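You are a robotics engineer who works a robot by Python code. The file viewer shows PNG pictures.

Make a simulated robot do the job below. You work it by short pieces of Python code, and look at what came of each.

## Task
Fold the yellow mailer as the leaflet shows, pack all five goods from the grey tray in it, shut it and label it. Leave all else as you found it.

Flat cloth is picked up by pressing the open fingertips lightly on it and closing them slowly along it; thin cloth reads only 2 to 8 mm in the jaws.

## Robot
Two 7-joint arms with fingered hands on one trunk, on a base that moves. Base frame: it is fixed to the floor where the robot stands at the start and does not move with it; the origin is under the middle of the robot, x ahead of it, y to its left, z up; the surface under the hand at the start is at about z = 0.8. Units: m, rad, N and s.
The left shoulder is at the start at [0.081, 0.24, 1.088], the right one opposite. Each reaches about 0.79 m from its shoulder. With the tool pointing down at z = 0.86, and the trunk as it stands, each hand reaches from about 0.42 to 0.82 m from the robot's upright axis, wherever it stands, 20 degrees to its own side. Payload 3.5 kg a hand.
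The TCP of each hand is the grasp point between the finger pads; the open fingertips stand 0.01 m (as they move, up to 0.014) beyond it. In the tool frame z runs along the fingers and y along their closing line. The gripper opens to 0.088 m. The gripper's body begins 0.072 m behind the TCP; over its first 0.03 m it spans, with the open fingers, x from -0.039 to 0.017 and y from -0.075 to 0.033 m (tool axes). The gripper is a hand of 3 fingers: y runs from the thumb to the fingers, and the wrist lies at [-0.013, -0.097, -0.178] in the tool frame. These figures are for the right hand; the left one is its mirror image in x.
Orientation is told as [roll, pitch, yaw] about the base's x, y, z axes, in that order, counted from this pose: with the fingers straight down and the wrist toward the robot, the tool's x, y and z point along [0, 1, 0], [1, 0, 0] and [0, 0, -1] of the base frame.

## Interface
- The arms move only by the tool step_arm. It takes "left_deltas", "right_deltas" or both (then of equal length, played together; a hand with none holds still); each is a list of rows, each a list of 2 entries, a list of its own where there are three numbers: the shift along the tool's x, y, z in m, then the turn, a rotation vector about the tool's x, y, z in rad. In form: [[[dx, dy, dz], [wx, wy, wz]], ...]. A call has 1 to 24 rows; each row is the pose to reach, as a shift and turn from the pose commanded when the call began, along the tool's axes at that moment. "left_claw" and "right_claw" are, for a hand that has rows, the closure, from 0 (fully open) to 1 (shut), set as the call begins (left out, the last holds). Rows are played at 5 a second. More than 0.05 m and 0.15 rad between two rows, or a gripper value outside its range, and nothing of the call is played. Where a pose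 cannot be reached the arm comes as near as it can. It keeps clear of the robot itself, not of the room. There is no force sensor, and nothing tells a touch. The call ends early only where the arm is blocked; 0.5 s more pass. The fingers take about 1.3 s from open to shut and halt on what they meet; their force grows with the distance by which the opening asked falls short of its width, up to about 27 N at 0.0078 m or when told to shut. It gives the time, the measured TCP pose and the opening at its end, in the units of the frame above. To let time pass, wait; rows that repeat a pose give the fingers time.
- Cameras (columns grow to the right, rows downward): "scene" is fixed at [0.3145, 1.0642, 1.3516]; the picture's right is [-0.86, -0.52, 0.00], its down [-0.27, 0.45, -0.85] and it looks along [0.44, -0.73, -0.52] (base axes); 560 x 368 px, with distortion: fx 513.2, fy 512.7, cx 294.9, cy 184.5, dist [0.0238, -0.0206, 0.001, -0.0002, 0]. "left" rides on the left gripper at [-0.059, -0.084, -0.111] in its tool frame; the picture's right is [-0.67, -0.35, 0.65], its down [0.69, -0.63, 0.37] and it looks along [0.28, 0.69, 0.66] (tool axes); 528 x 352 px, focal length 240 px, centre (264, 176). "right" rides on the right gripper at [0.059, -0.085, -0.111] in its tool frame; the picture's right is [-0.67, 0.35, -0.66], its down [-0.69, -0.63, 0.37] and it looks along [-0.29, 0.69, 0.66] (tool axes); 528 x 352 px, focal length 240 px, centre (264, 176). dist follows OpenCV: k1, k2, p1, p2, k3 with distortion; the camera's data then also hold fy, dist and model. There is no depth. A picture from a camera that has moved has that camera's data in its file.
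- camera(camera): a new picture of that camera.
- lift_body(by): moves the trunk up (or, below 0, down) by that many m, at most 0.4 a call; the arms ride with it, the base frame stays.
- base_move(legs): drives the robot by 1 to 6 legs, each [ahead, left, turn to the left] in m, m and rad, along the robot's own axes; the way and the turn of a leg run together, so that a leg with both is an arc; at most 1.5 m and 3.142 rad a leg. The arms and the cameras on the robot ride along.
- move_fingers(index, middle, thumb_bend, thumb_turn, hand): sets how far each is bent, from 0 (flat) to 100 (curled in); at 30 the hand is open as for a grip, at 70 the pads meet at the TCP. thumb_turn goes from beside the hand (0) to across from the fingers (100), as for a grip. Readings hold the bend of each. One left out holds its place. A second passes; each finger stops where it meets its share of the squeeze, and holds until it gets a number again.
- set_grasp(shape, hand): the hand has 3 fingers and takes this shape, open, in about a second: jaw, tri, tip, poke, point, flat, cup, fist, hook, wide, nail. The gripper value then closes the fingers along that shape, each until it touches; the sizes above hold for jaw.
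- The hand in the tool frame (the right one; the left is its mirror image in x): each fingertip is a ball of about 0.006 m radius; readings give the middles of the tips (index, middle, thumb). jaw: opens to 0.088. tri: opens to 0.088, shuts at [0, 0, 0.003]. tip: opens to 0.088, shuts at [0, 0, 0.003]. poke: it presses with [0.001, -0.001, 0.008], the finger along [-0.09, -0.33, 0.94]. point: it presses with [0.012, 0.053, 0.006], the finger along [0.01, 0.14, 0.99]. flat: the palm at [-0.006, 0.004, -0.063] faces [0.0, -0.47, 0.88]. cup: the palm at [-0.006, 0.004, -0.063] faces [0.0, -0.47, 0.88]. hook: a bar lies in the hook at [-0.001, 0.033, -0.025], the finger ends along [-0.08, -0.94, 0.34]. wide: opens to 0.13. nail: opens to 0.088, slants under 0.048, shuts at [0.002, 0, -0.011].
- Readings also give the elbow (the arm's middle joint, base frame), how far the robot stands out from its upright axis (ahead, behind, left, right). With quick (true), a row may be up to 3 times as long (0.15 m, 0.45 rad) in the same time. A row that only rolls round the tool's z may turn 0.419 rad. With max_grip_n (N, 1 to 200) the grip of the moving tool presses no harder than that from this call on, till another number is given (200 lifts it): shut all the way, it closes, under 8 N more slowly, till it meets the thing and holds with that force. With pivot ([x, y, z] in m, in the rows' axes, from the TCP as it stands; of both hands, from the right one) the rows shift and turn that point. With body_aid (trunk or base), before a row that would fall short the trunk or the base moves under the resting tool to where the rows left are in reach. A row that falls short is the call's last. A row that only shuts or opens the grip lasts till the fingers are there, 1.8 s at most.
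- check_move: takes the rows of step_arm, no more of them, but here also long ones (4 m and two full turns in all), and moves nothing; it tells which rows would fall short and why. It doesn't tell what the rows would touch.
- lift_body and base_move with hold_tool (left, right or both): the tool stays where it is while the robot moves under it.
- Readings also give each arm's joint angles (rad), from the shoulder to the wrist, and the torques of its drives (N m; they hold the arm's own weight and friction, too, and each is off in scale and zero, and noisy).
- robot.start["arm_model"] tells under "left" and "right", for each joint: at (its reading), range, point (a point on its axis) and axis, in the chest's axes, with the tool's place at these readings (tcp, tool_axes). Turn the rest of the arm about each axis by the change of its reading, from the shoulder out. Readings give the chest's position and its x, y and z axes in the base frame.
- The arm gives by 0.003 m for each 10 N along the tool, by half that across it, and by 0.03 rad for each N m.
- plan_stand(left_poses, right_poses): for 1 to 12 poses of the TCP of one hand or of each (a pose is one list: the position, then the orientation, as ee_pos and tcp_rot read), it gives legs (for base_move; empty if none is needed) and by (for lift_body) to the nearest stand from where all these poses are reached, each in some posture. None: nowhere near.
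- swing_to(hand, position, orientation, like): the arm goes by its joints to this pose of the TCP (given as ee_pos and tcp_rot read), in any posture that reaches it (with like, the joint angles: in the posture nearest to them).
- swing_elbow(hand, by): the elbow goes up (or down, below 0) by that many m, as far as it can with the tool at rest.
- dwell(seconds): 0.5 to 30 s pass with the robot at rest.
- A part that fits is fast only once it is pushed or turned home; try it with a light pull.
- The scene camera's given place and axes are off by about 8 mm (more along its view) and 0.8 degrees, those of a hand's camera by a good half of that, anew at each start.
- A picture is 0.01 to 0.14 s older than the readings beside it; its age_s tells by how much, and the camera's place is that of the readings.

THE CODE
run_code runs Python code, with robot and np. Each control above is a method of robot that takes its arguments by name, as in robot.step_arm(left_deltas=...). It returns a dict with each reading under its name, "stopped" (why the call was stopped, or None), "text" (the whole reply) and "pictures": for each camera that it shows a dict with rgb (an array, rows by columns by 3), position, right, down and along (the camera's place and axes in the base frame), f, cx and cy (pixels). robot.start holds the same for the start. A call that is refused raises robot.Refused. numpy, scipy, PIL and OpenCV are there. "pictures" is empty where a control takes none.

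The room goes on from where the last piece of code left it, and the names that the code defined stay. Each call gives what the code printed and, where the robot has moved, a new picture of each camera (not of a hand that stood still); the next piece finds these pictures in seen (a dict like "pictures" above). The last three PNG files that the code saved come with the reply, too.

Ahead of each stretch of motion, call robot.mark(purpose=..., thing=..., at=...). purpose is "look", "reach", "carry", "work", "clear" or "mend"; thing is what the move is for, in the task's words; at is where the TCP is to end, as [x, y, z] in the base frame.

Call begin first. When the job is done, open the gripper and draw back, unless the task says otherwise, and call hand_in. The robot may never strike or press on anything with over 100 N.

Request:
begin()

```text
The code runs in /workdir/runs/start0.
time_s: 0.0
left_ee_pos: [0.4119, 0.2828, 0.9481]
left_tcp_rot: [0.001, 0.003, -0.001]
left_finger_gap: 0.0878
left_shape: jaw
left_bend: [30.0, 30.0, 30.0, 97.0]
left_fingertips: [[-0.0053, 0.0488, 0.0025], [0.0096, 0.0497, 0.0028], [-0.0008, -0.0502, 0.0011]]
left_joint angles: [0.494, 1.417, -0.026, 2.501, 1.688, -1.836, 1.63]
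left_joint torques: [5.53, 8.34, 5.62, -0.63, -0.27, -0.02, 0.13]
left_elbow: [0.164, 0.527, 1.0508]
right_ee_pos: [0.5223, -0.0898, 0.9558]
right_tcp_rot: [0.001, 0.002, -0.001]
right_finger_gap: 0.0874
right_shape: jaw
right_bend: [30.0, 30.0, 30.0, 97.0]
right_fingertips: [[0.005, 0.0491, 0.002], [-0.0089, 0.0502, 0.0037], [0.0001, -0.0495, 0.0012]]
right_joint angles: [2.103, 1.004, -1.752, 2.056, -2.358, 1.367, -1.881]
right_joint torques: [7.62, 1.9, 4.04, -1.53, -0.11, 0.0, -0.1]
right_elbow: [0.3428, -0.3616, 1.2294]
trunk travel left (down, up): [-0.175, 0.28]
robot x, y, heading: [0.0007, 0.0007, 0.002]
stands out: [0.586, 0.23, 0.599, 0.43]
chest position: [0.035, 0.0002, 1.0947]
chest axes: [[0.9781, -0.0002, -0.2081], [0.0, 1.0, -0.0008], [0.2081, 0.0008, 0.9781]]
at 0 s; pictures: scene, right, left
```

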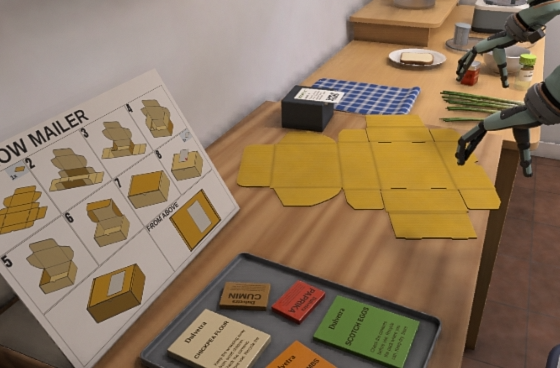

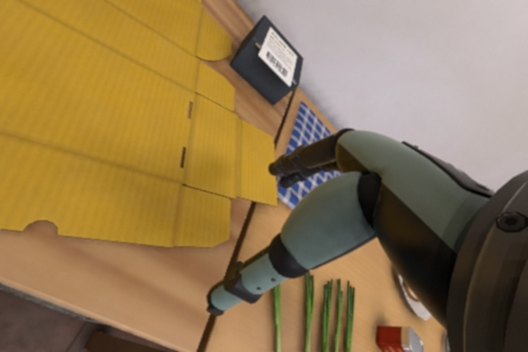

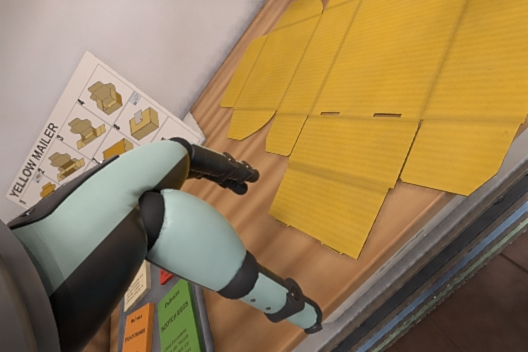

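```python
import cv2, json
from PIL import Image
print(robot.start.keys())
for k,v in robot.start.items():
    if k not in('pictures',): print(k, str(v)[:1500])
P=robot.start['pictures']
for c in P:
    print(c,{k:(v if k!='rgb' else v.shape) for k,v in P[c].items()})
def save(name,img,s=1):
    im=Image.fromarray(img)
    if s!=1: im=im.resize((int(im.width*s),int(im.height*s)),Image.LANCZOS)
    im.save(name)
save('scene.png',P['scene']['rgb'],3)
save('leaf.png',P['scene']['rgb'][60:368,0:250],5)
save('left.png',P['left']['rgb'],3)
```

```text
dict_keys(['stopped', 'text', 'time_s', 'left_ee_pos', 'left_tcp_rot', 'left_finger_gap', 'left_shape', 'left_bend', 'left_fingertips', 'left_joint angles', 'left_joint torques', 'left_elbow', 'right_ee_pos', 'right_tcp_rot', 'right_finger_gap', 'right_shape', 'right_bend', 'right_fingertips', 'right_joint angles', 'right_joint torques', 'right_elbow', 'trunk travel left (down, up)', 'robot x, y, heading', 'stands out', 'chest position', 'chest axes', 'pictures', 'arm_model'])
stopped None
text time_s: 0.0
left_ee_pos: [0.4119, 0.2828, 0.9481]
left_tcp_rot: [0.001, 0.003, -0.001]
left_finger_gap: 0.0878
left_shape: jaw
left_bend: [30.0, 30.0, 30.0, 97.0]
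left_fingertips: [[-0.0053, 0.0488, 0.0025], [0.0096, 0.0497, 0.0028], [-0.0008, -0.0502, 0.0011]]
left_joint angles: [0.494, 1.417, -0.026, 2.501, 1.688, -1.836, 1.63]
left_joint torques: [5.53, 8.34, 5.62, -0.63, -0.27, -0.02, 0.13]
left_elbow: [0.164, 0.527, 1.0508]
right_ee_pos: [0.5223, -0.0898, 0.9558]
right_tcp_rot: [0.001, 0.002, -0.001]
right_finger_gap: 0.0874
right_shape: jaw
right_bend: [30.0, 30.0, 30.0, 97.0]
right_fingertips: [[0.005, 0.0491, 0.002], [-0.0089, 0.0502, 0.0037], [0.0001, -0.0495, 0.0012]]
right_joint angles: [2.103, 1.004, -1.752, 2.056, -2.358, 1.367, -1.881]
right_joint torques: [7.62, 1.9, 4.04, -1.53, -0.11, 0.0, -0.1]
right_elbow: [0.3428, -0.3616, 1.2294]
trunk travel left (down, up): [-0.175, 0.28]
robot x, y, heading: [0.0007, 0.0007, 0.002]
stands out: [0.586, 0.23, 0.599, 0.43]
chest position: [0.035, 0.0002, 1.0947]
chest axes: [[0.9781, -0.0002, -0.2081], [0.0, 1.0, -0.0008], [0.2081, 0.0008, 0.9781]]
time_s 0.0
left_ee_pos [0.4119, 0.2828, 0.9481]
left_tcp_rot [0.001, 0.003, -0.001]
left_finger_gap 0.0878
left_shape jaw
left_bend [30.0, 30.0, 30.0, 97.0]
left_fingertips [[-0.0053, 0.0488, 0.0025], [0.0096, 0.0497, 0.0028], [-0.0008, -0.0502, 0.0011]]
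left_joint angles [0.494, 1.417, -0.026, 2.501, 1.688, -1.836, 1.63]
left_joint torques [5.53, 8.34, 5.62, -0.63, -0.27, -0.02, 0.13]
left_elbow [0.164, 0.527, 1.0508]
right_ee_pos [0.5223, -0.0898, 0.9558]
right_tcp_rot [0.001, 0.002, -0.001]
right_finger_gap 0.0874
right_shape jaw
right_bend [30.0, 30.0, 30.0, 97.0]
right_fingertips [[0.005, 0.0491, 0.002], [-0.0089, 0.0502, 0.0037], [0.0001, -0.0495, 0.0012]]
right_joint angles [2.103, 1.004, -1.752, 2.056, -2.358, 1.367, -1.881]
right_joint torques [7.62, 1.9, 4.04, -1.53, -0.11, 0.0, -0.1]
right_elbow [0.3428, -0.3616, 1.2294]
trunk travel left (down, up) [-0.175, 0.28]
robot x, y, heading [0.0007, 0.0007, 0.002]
stands out [0.586, 0.23, 0.599, 0.43]
chest position [0.035, 0.0002, 1.0947]
chest axes [[0.9781, -0.0002, -0.2081], [0.0, 1.0, -0.0008], [0.2081, 0.0008, 0.9781]]
arm_model {'left': {'at': [0.49375, 1.41721, -0.02618, 2.50036, 1.68721, -1.83678, 1.62996], 'range': [[-1.15192, 2.96706], [-0.40143, 2.56563], [-2.56563, 2.56563], [0.03491, 2.51327], [-2.86234, 2.86234], [-2.86234, 2.86234], [-3.00197, 3.00197]], 'point': [[0.0362, 0.1721, 0.0008], [0.0456, 0.2388, 0.0031], [0.0644, 0.3267, -0.006], [0.1339, 0.5276, -0.0149], [0.1915, 0.4617, 0.0244], [0.2627, 0.2933, 0.0905], [0.3042, 0.2934, 0.0545]], 'axis': [[0.0011, -0.9551, -0.2963], [0.8791, -0.1403, 0.4556], [-0.2079, -0.9729, 0.1015], [0.4058, -0.1802, -0.896], [-0.3658, 0.8664, -0.3399], [-0.9442, 0.0509, -0.3256], [-0.7556, -0.0009, 0.655]], 'slides': [False, False, False, False, False, False, False], 'tcp': [0.3946, 0.2808, -0.0631], 'tool_axes': [[-0.0005, 1.0, 0.0008], [0.9779, 0.0004, 0.2093], [0.2093, 0.0008, -0.9779]]}, 'right': {'at': [2.10295, 1.00322, -1.75266, 2.05617, -2.35759, 1.36572, -1.88094], 'range': [[-1.15192, 2.96706], [-0.40143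, 2.56563], [-2.56563, 2.56563], [0.03491, 2.51327], [-2.86234, 2.86234], [-2.86234, 2.86234], [-3.00197, 3.00197]], 'point': [[0.0362, -0.1739, 0.0005], [0.0533, -0.2325, 0.0292], [0.1125, -0.278, 0.08], [0.2692, -0.362, 0.1969], [0.3184, -0.2811, 0.1816], [0.3689, -0.1037, 0.1203], [0.4105, -0.1037, 0.0843]], 'axis': [[-0.0008, -0.9556, 0.2947], [0.5101, -0.2539, -0.8218], [0.6556, -0.5038, 0.5626], [-0.4009, 0.3991, 0.8246], [0.2602, 0.9127, -0.3152], [-0.1611, 0.2657, -0.9505], [0.7561, -0.0002, -0.6544]], 'slides': [False, False, False, Fal
scene {'position': array([0.3145, 1.0642, 1.3516]), 'right': array([-0.8561, -0.5168,  0.    ]), 'down': array([-0.2701,  0.4474, -0.8526]), 'along': array([ 0.4407, -0.7299, -0.5226]), 'f': 513.2, 'cx': 294.9, 'cy': 184.5, 'fy': 512.7, 'dist': array([ 0.0238, -0.0206,  0.001 , -0.0002,  0.    ]), 'model': 'radial', 'age_s': 0.026, 'rgb': (368, 560, 3)}
right {'position': array([ 0.4381, -0.0296,  1.0655]), 'right': array([ 0.3482, -0.6696,  0.656 ]), 'down': array([-0.6305, -0.6853, -0.3646]), 'along': array([ 0.6936, -0.2867, -0.6608]), 'f': 240.0, 'cx': 264.0, 'cy': 176.0, 'age_s': 0.044, 'rgb': (352, 528, 3)}
left {'position': array([0.3276, 0.2217, 1.0605]), 'right': array([-0.3486, -0.671 , -0.6543]), 'down': array([-0.6309,  0.6843, -0.3658]), 'along': array([ 0.6932,  0.2854, -0.6619]), 'f': 240.0, 'cx': 264.0, 'cy': 176.0, 'age_s': 0.046, 'rgb': (352, 528, 3)}
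at 0 s; pictures: scene.png, leaf.png, left.png
```

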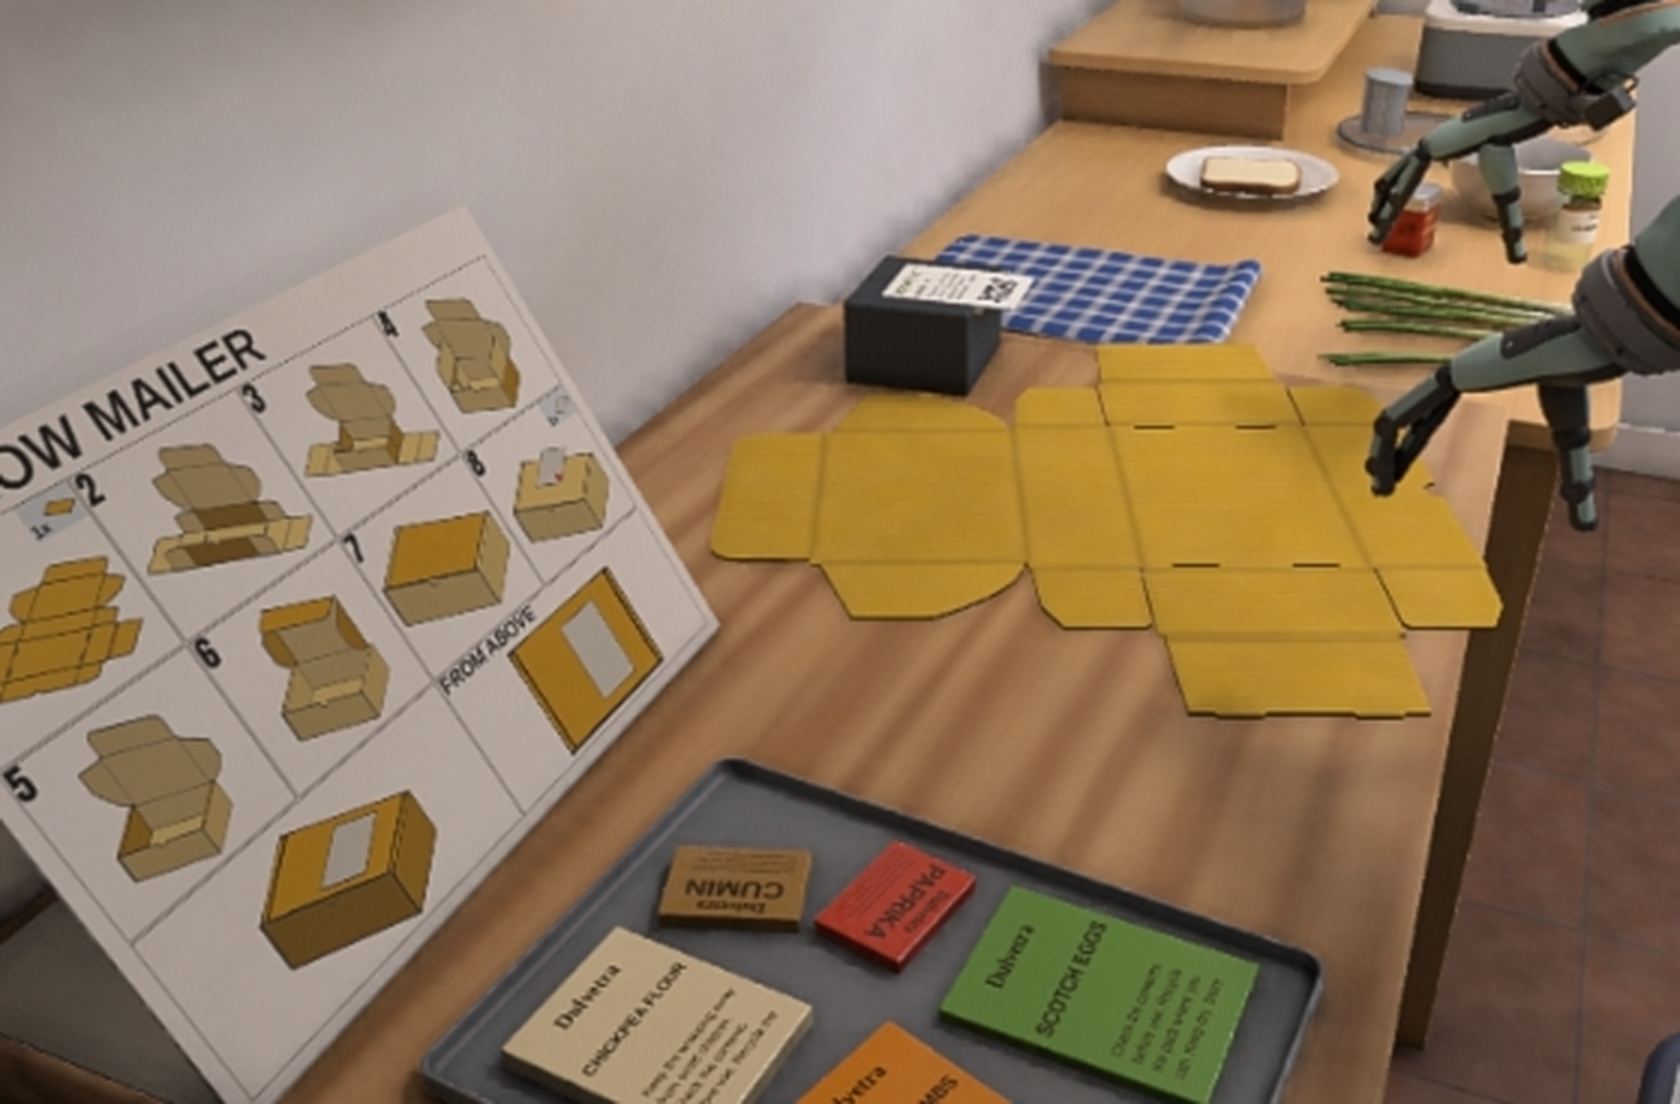

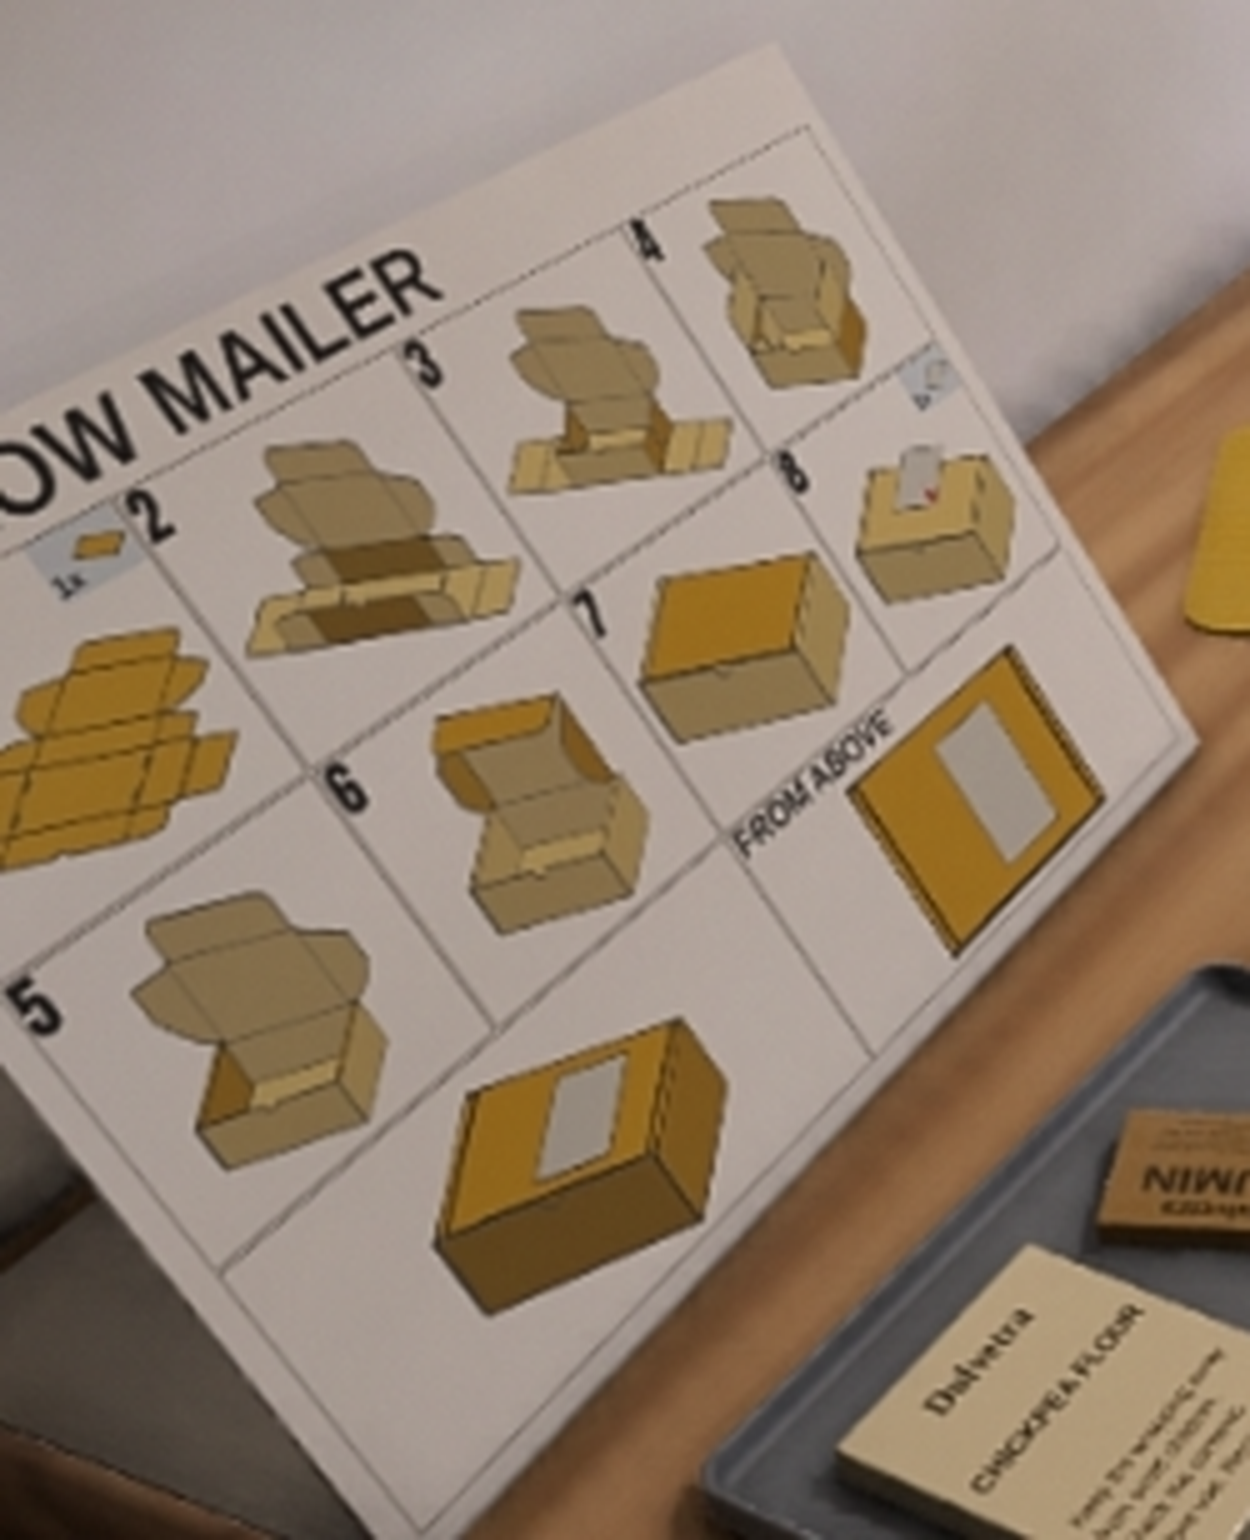

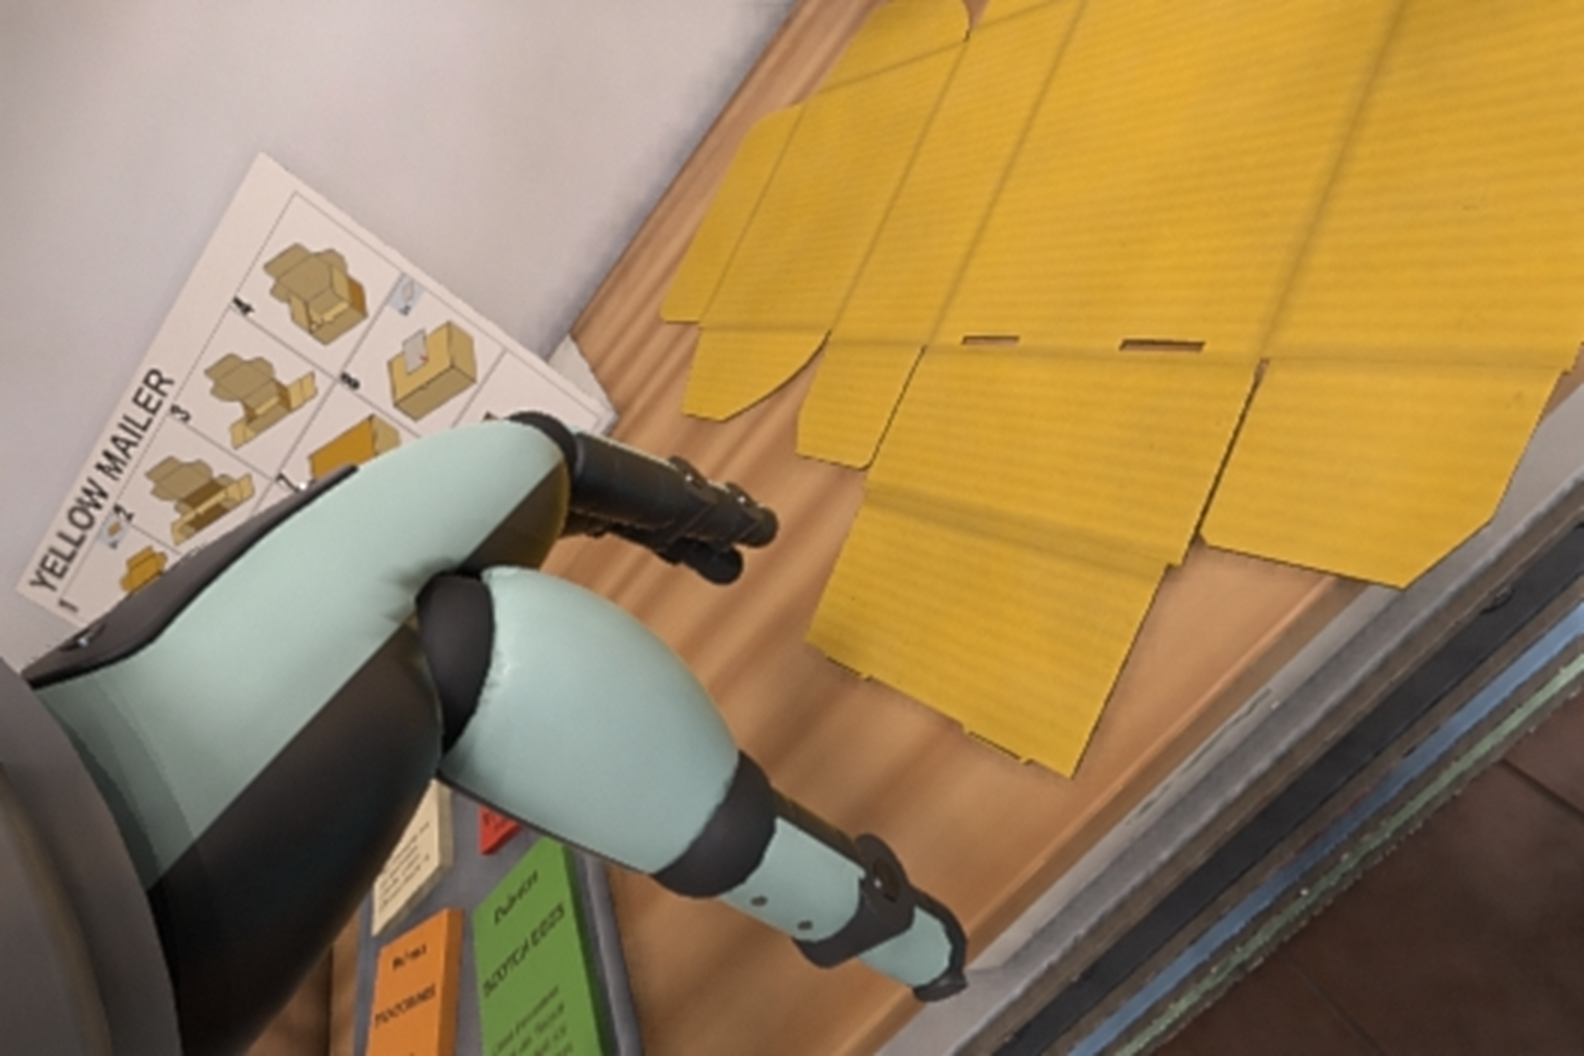

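```python
from scipy.spatial.transform import Rotation as Rot
import time
def proj(cam,pts):
    pts=np.atleast_2d(np.asarray(pts,float))
    d=pts-cam['position']
    x=d@cam['right'];y=d@cam['down'];z=d@cam['along']
    x=x/z;y=y/z
    if 'dist' in cam:
        k1,k2,p1,p2,k3=cam['dist'];r2=x*x+y*y
        f=1+k1*r2+k2*r2*r2+k3*r2**3
        x,y=x*f+2*p1*x*y+p2*(r2+2*x*x), y*f+p1*(r2+2*y*y)+2*p2*x*y
    uv=np.stack([cam['cx']+cam['f']*x,cam['cy']+cam.get('fy',cam['f'])*y],-1)
    uv[z<=0.005]=-1e4
    return uv
def ray(cam,u,v):
    x=(u-cam['cx'])/cam['f'];y=(v-cam['cy'])/cam.get('fy',cam['f'])
    if 'dist' in cam:
        K=np.array([[cam['f'],0,cam['cx']],[0,cam['fy'],cam['cy']],[0,0,1]])
        x,y=cv2.undistortPoints(np.array([[[u,v]]],float),K,np.array(cam['dist']))[0,0]
    d=x*cam['right']+y*cam['down']+cam['along']
    return d/np.linalg.norm(d)
def bp(cam,u,v,z=0.8):
    d=ray(cam,u,v);t=(z-cam['position'][2])/d[2]
    return cam['position']+t*d
def tri(obs):
    A=np.zeros((3,3));b=np.zeros(3)
    for cam,u,v in obs:
        d=ray(cam,u,v);M=np.eye(3)-np.outer(d,d);A+=M;b+=M@cam['position']
    p=np.linalg.solve(A,b)
    return p,[np.round(proj(c,p)[0]-[u,v],1) for c,u,v in obs]
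def topdown(cam,x0,x1,y0,y1,z=0.8,res=0.0005,grid=0.05):
    xs=np.arange(x1,x0,-res);ys=np.arange(y1,y0,-res)
    X,Y=np.meshgrid(xs,ys,indexing='ij')
    uv=proj(cam,np.stack([X.ravel(),Y.ravel(),np.full(X.size,z)],-1)).reshape(X.shape+(2,)).astype(np.float32)
    im=cv2.remap(cam['rgb'],uv[...,0],uv[...,1],cv2.INTER_CUBIC).copy()
    if grid:
        for x in np.arange(np.ceil(x0/grid)*grid,x1,grid):
            r=int(round((x1-x)/res));im[r:r+1,::4]=(0,255,255);cv2.putText(im,'%.2f'%x,(2,r-2),0,0.45,(0,255,255),1)
        for y in np.arange(np.ceil(y0/grid)*grid,y1,grid):
            c=int(round((y1-y)/res));im[::4,c:c+1]=(0,255,255);cv2.putText(im,'%.2f'%y,(c+2,12),0,0.45,(0,255,255),1)
    return im
def shot(c,n=4):
    ims=[]
    for i in range(n):
        r=robot.camera(camera=c);p=r['pictures'][c];ims.append(p['rgb'].astype(float))
    p=dict(p);p['rgb']=np.clip(np.mean(ims,0),0,255).astype(np.uint8);return p
S0=shot('scene',6);L0=shot('left',4);R0=shot('right',4)
save('td_s.png',topdown(S0,0.3,1.0,-0.35,0.9,res=0.0008))
save('td_l.png',topdown(L0,0.3,1.0,-0.35,0.45,res=0.0006))
save('td_r.png',topdown(R0,0.3,1.0,-0.35,0.45,res=0.0006))
```

```text
at 0 s; pictures: td_s.png, td_l.png, td_r.png
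```

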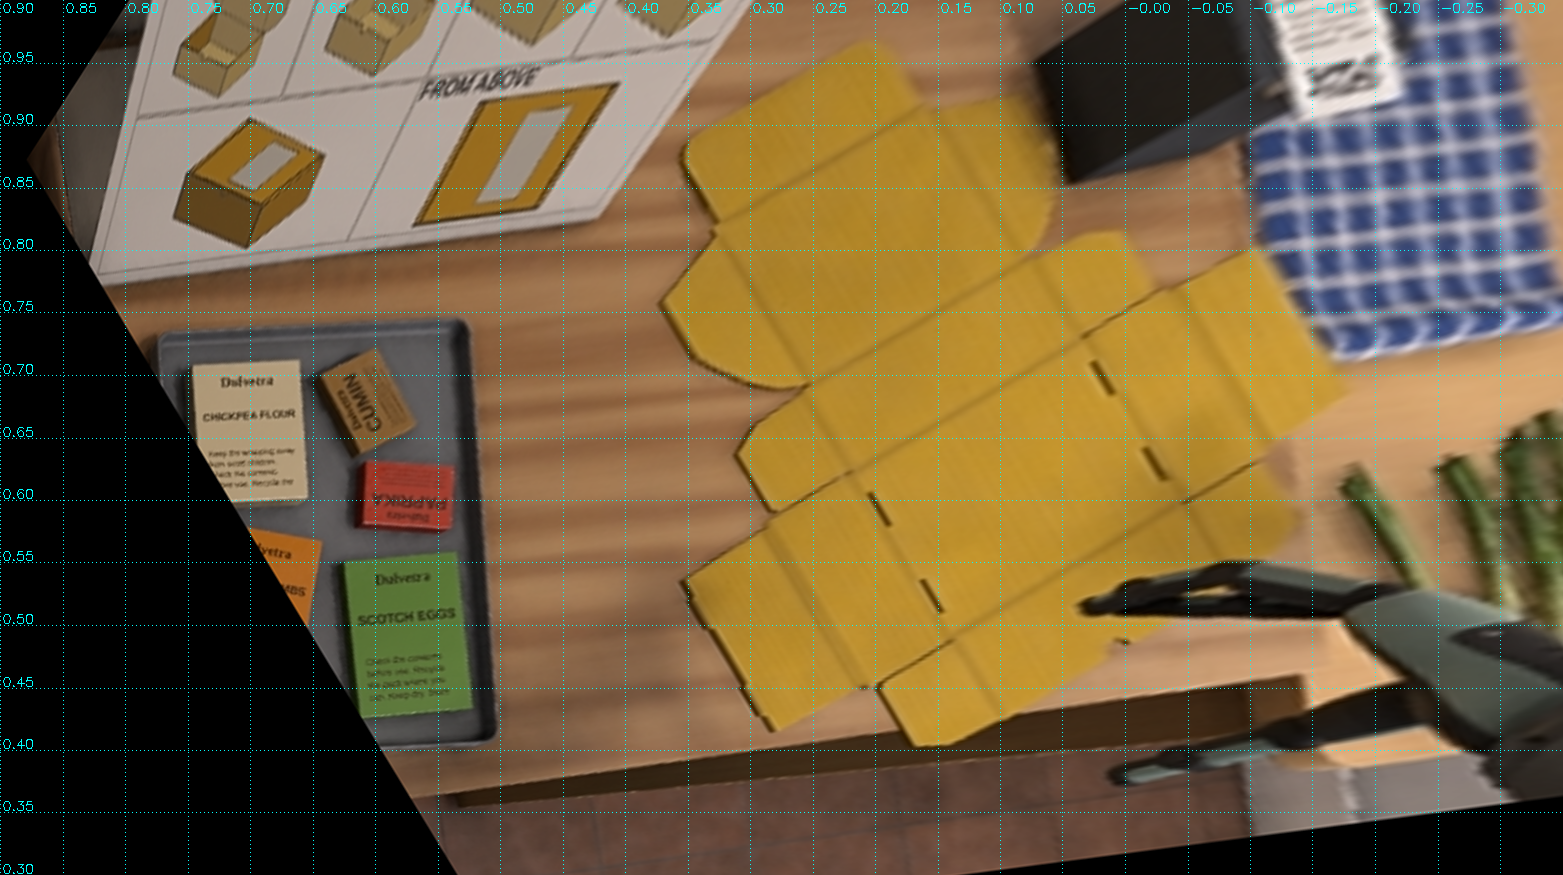

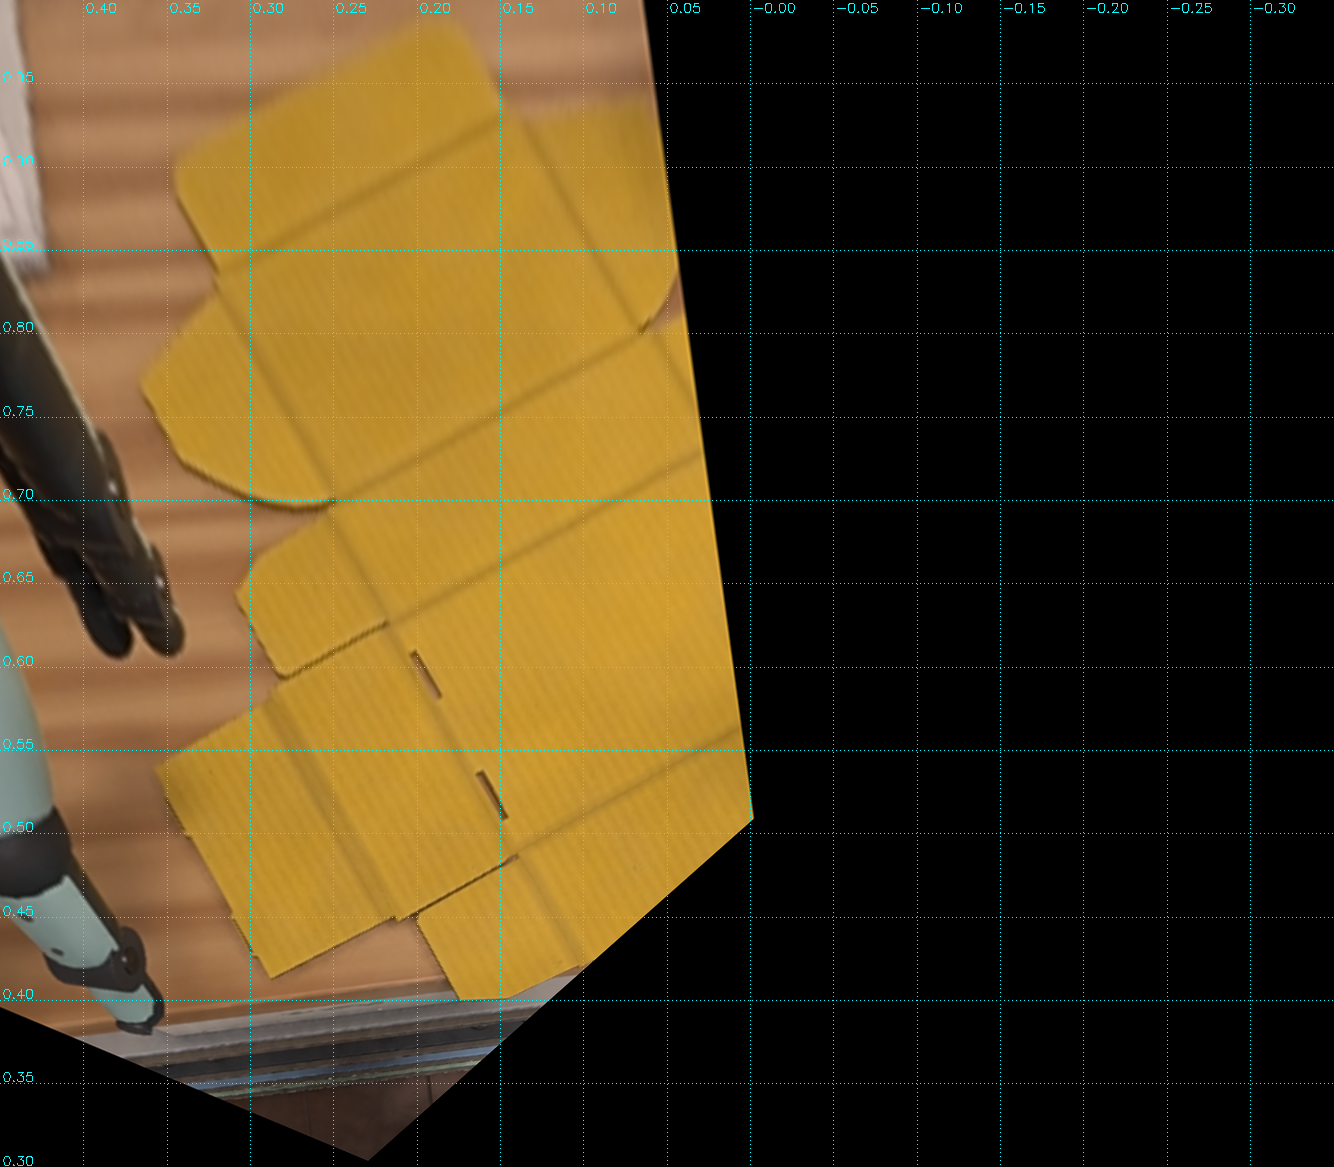

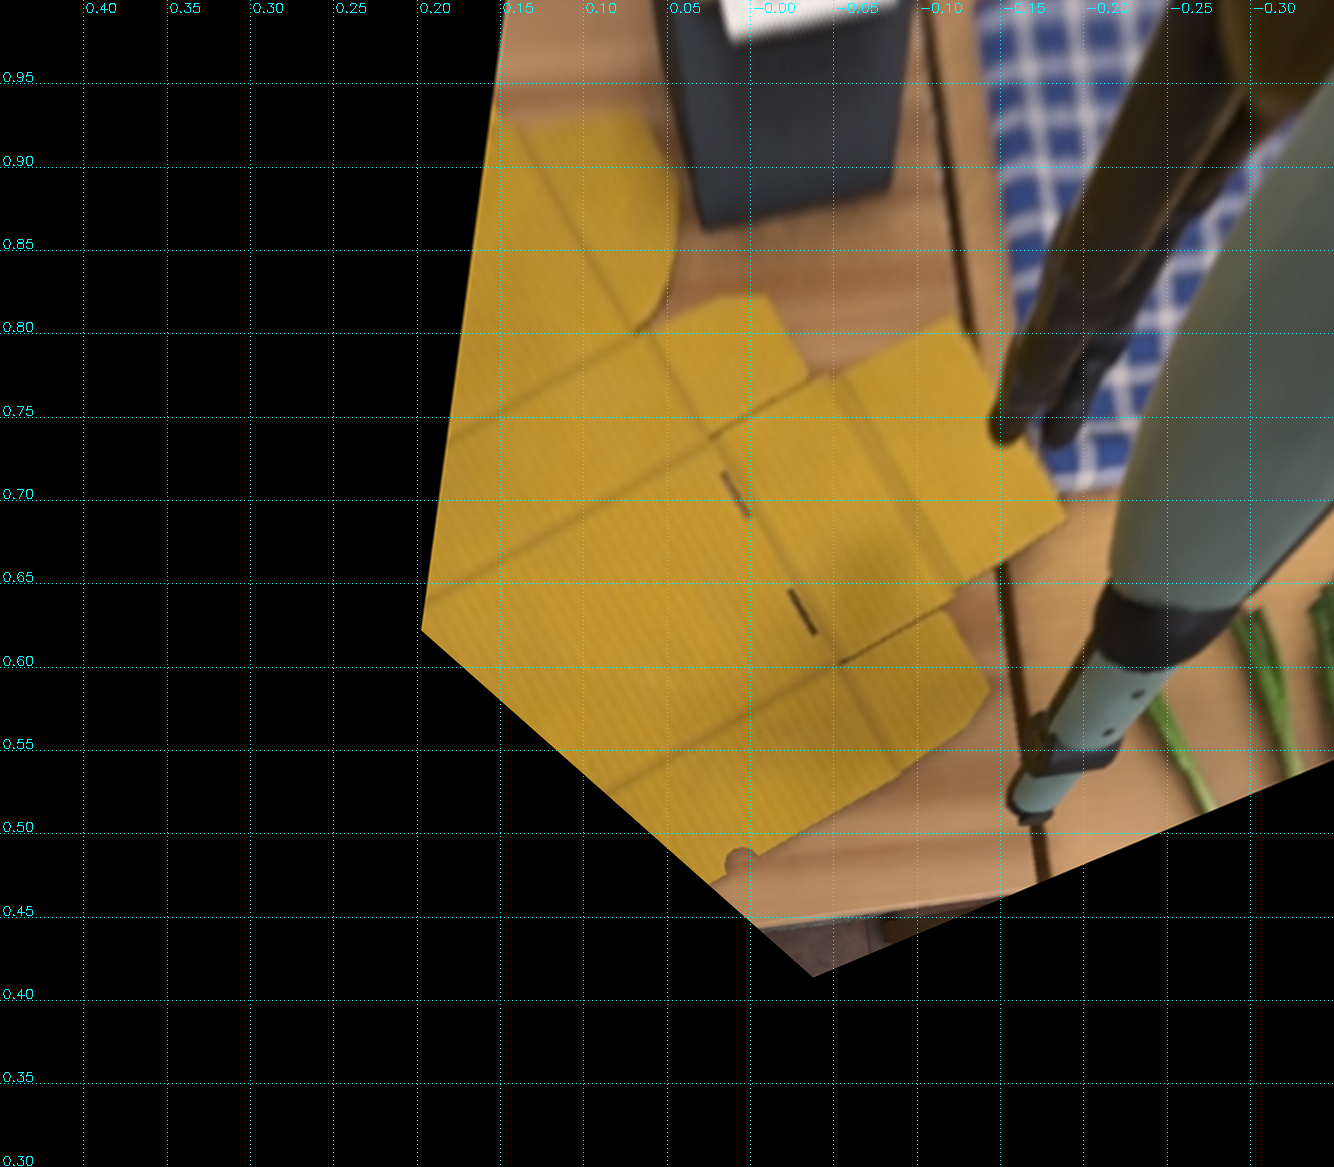

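```python
S1=shot('scene',12);L1=shot('left',8)
# leaflet: grid coords
src=np.array([[808,125],[1182,738],[420,1535],[222,1275],[627,228],[872,1055]],float)/5+[0,60]-0.4
dst=np.array([[4,0],[4,3],[0,3],[0,2],[3,0],[2,3]],float)
dst=np.array([[4,0],[4,2.9],[0,2.9],[0,2],[3,0],[2,2.9]],float)
src2=np.array([[808,125],[627,228],[222,1275],[1058,550],[905,672],[722,835],[495,1028],[560,600],[768,458],[310,772]],float)/5+[0,60]-0.4
dst2=np.array([[4,0],[3,0],[0,2],[4,2],[3,2],[2,2],[1,2],[2,1],[3,1],[1,1]],float)
H,_=cv2.findHomography(src2,dst2*[380,380]+[20,150])
save('leaf.png',cv2.warpPerspective(S1['rgb'],H,(1580,1400),flags=cv2.INTER_LANCZOS4))
print(cv2.perspectiveTransform(src2[None],H))
save('leafl.png',L1['rgb'][40:220,0:220],7)
```

```text
[[[1539.32975506  147.43428686]
  [1164.00332559  156.09582251]
  [  22.745051    916.4147647 ]
  [1537.33494634  916.3730855 ]
  [1164.83565075  903.92590769]
  [ 780.13939846  909.63886397]
  [ 398.2228431   906.67768421]
  [ 774.52498914  527.37787503]
  [1160.08708061  528.93857713]
  [ 398.77711711  527.12301687]]]
at 0 s; pictures: leaf.png, leafl.png
```

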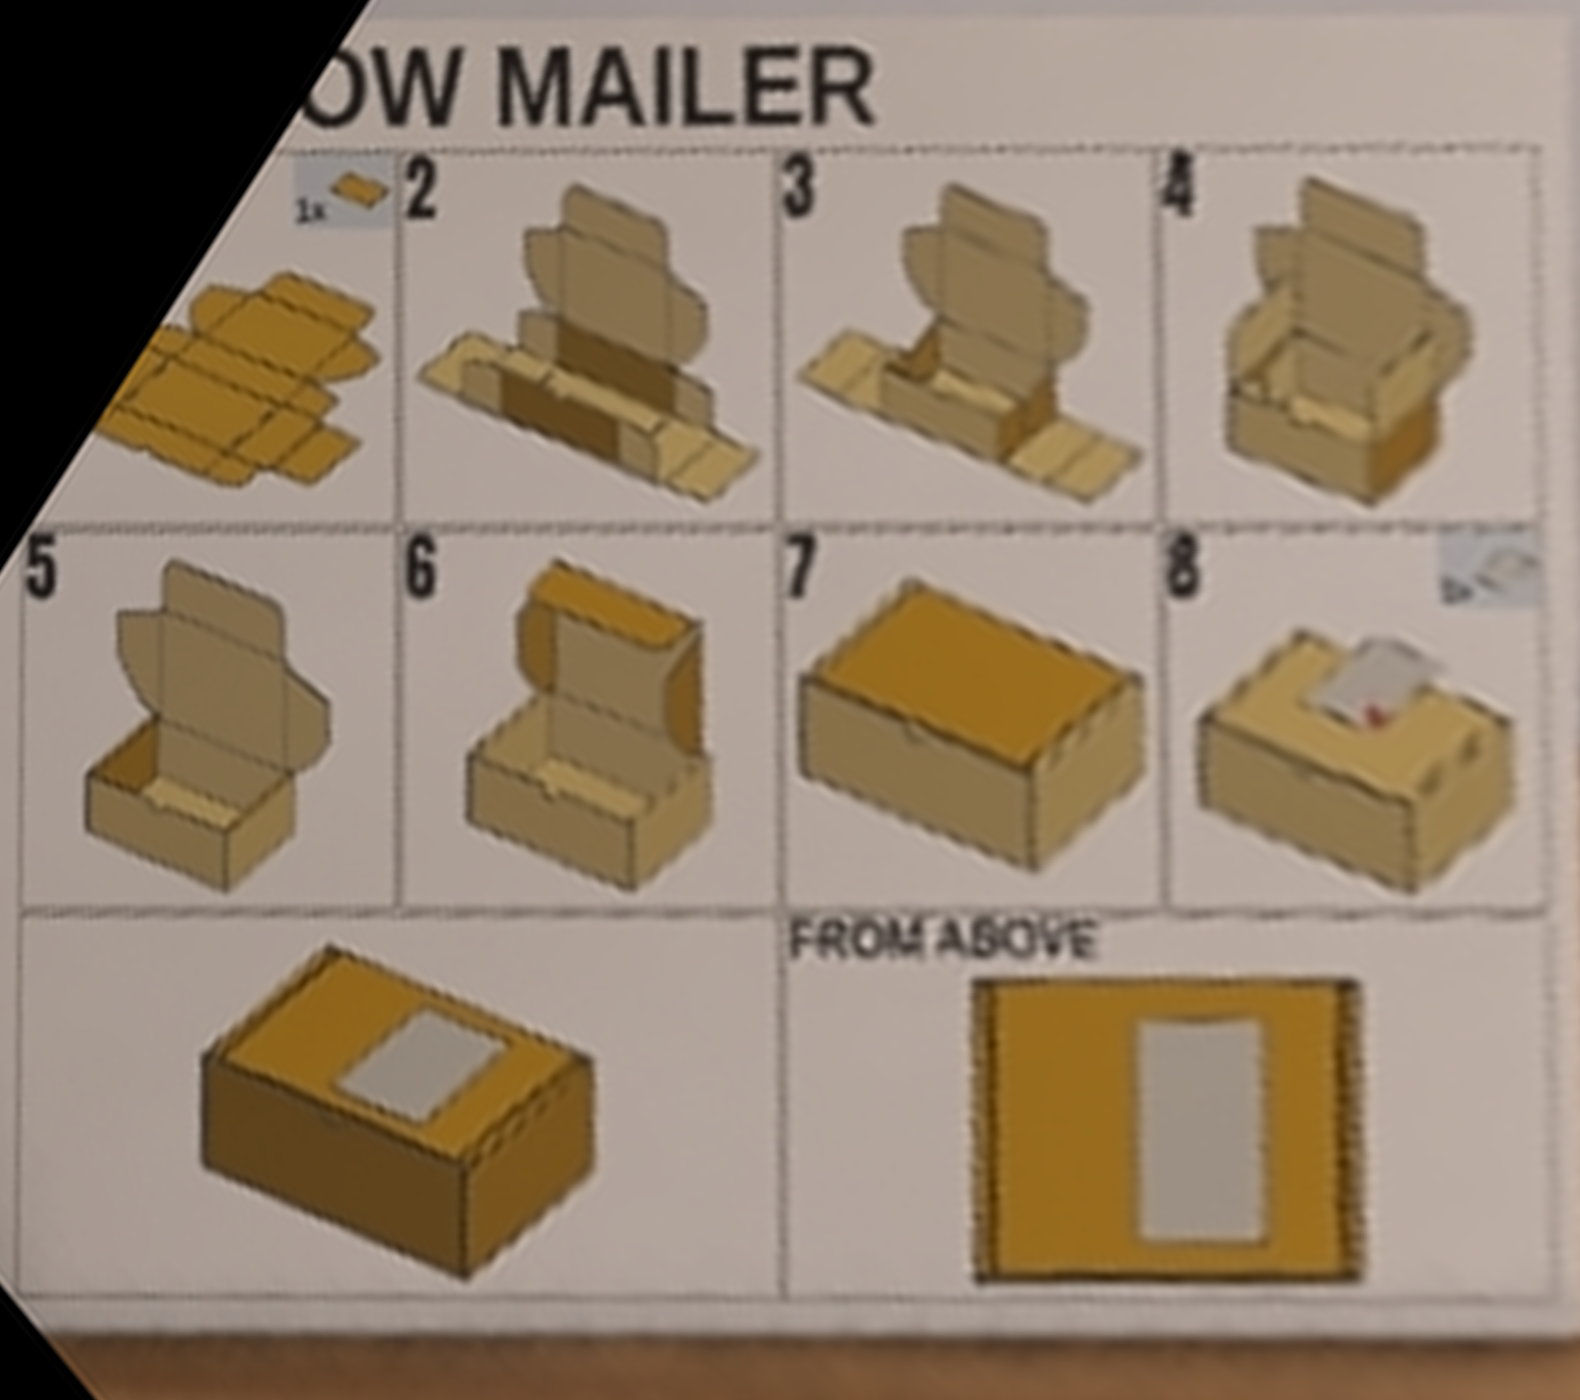

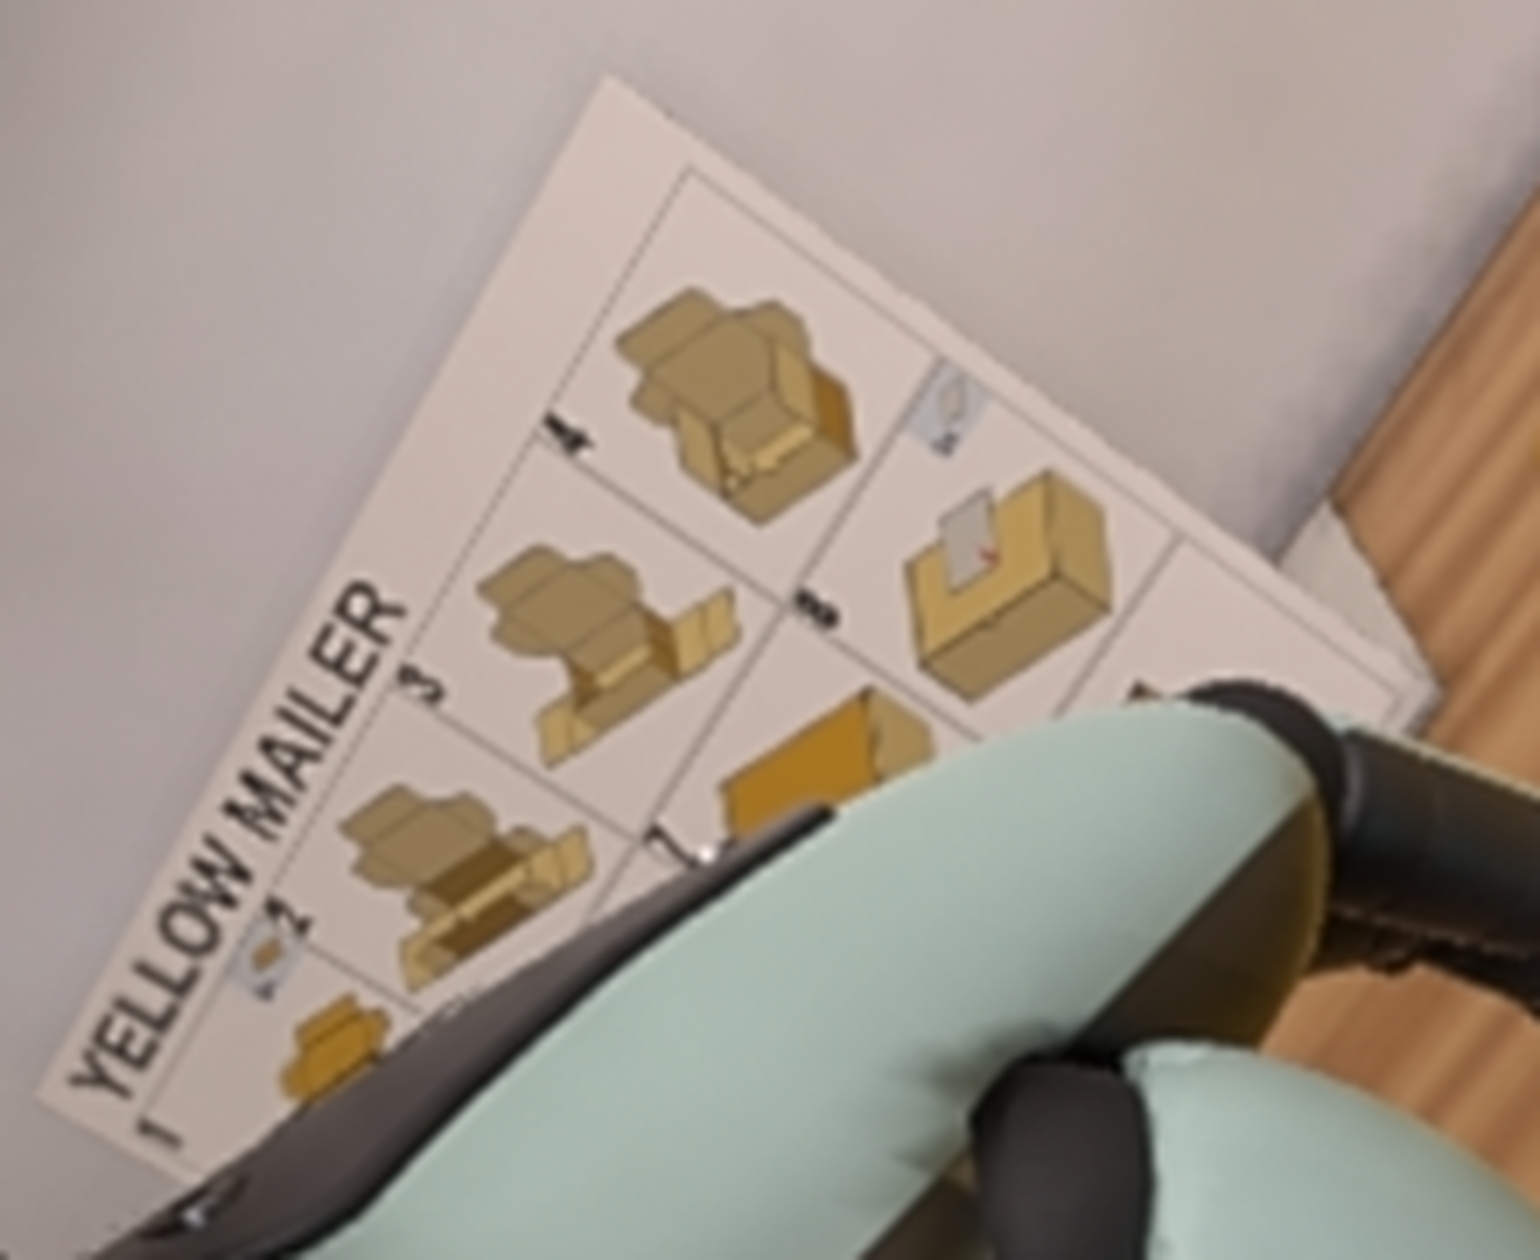

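```python
R1=shot('right',8)
def boxview(cam,c,th,u0,u1,v0,v1,z=0.803,res=0.0005,grid=0.05):
    us=np.arange(u1,u0,-res);vs=np.arange(v1,v0,-res)
    U,V=np.meshgrid(us,vs,indexing='ij')
    X=c[0]+U*np.cos(th)-V*np.sin(th);Y=c[1]+U*np.sin(th)+V*np.cos(th)
    uv=proj(cam,np.stack([X.ravel(),Y.ravel(),np.full(X.size,z)],-1)).reshape(X.shape+(2,)).astype(np.float32)
    im=cv2.remap(cam['rgb'],uv[...,0],uv[...,1],cv2.INTER_CUBIC).copy()
    if grid:
        for x in np.arange(np.ceil(u0/grid)*grid,u1,grid):
            r=int(round((u1-x)/res));im[r:r+1,::6]=(0,255,255);cv2.putText(im,'%.2f'%x,(2,r-2),0,0.45,(0,255,255),1)
        for y in np.arange(np.ceil(v0/grid)*grid,v1,grid):
            cc=int(round((v1-y)/res));im[::6,cc:cc+1]=(0,255,255);cv2.putText(im,'%.2f'%y,(cc+2,12),0,0.45,(0,255,255),1)
    return im
c0=np.array([0.613,0.083]);th0=np.radians(29.3)
for n,cam in (('s',S1),('l',L1),('r',R1)):
    save('bv_%s.png'%n,boxview(cam,c0,th0,-0.2,0.42,-0.3,0.3,grid=0))
```

```text
at 0 s; pictures: bv_s.png, bv_l.png, bv_r.png
```

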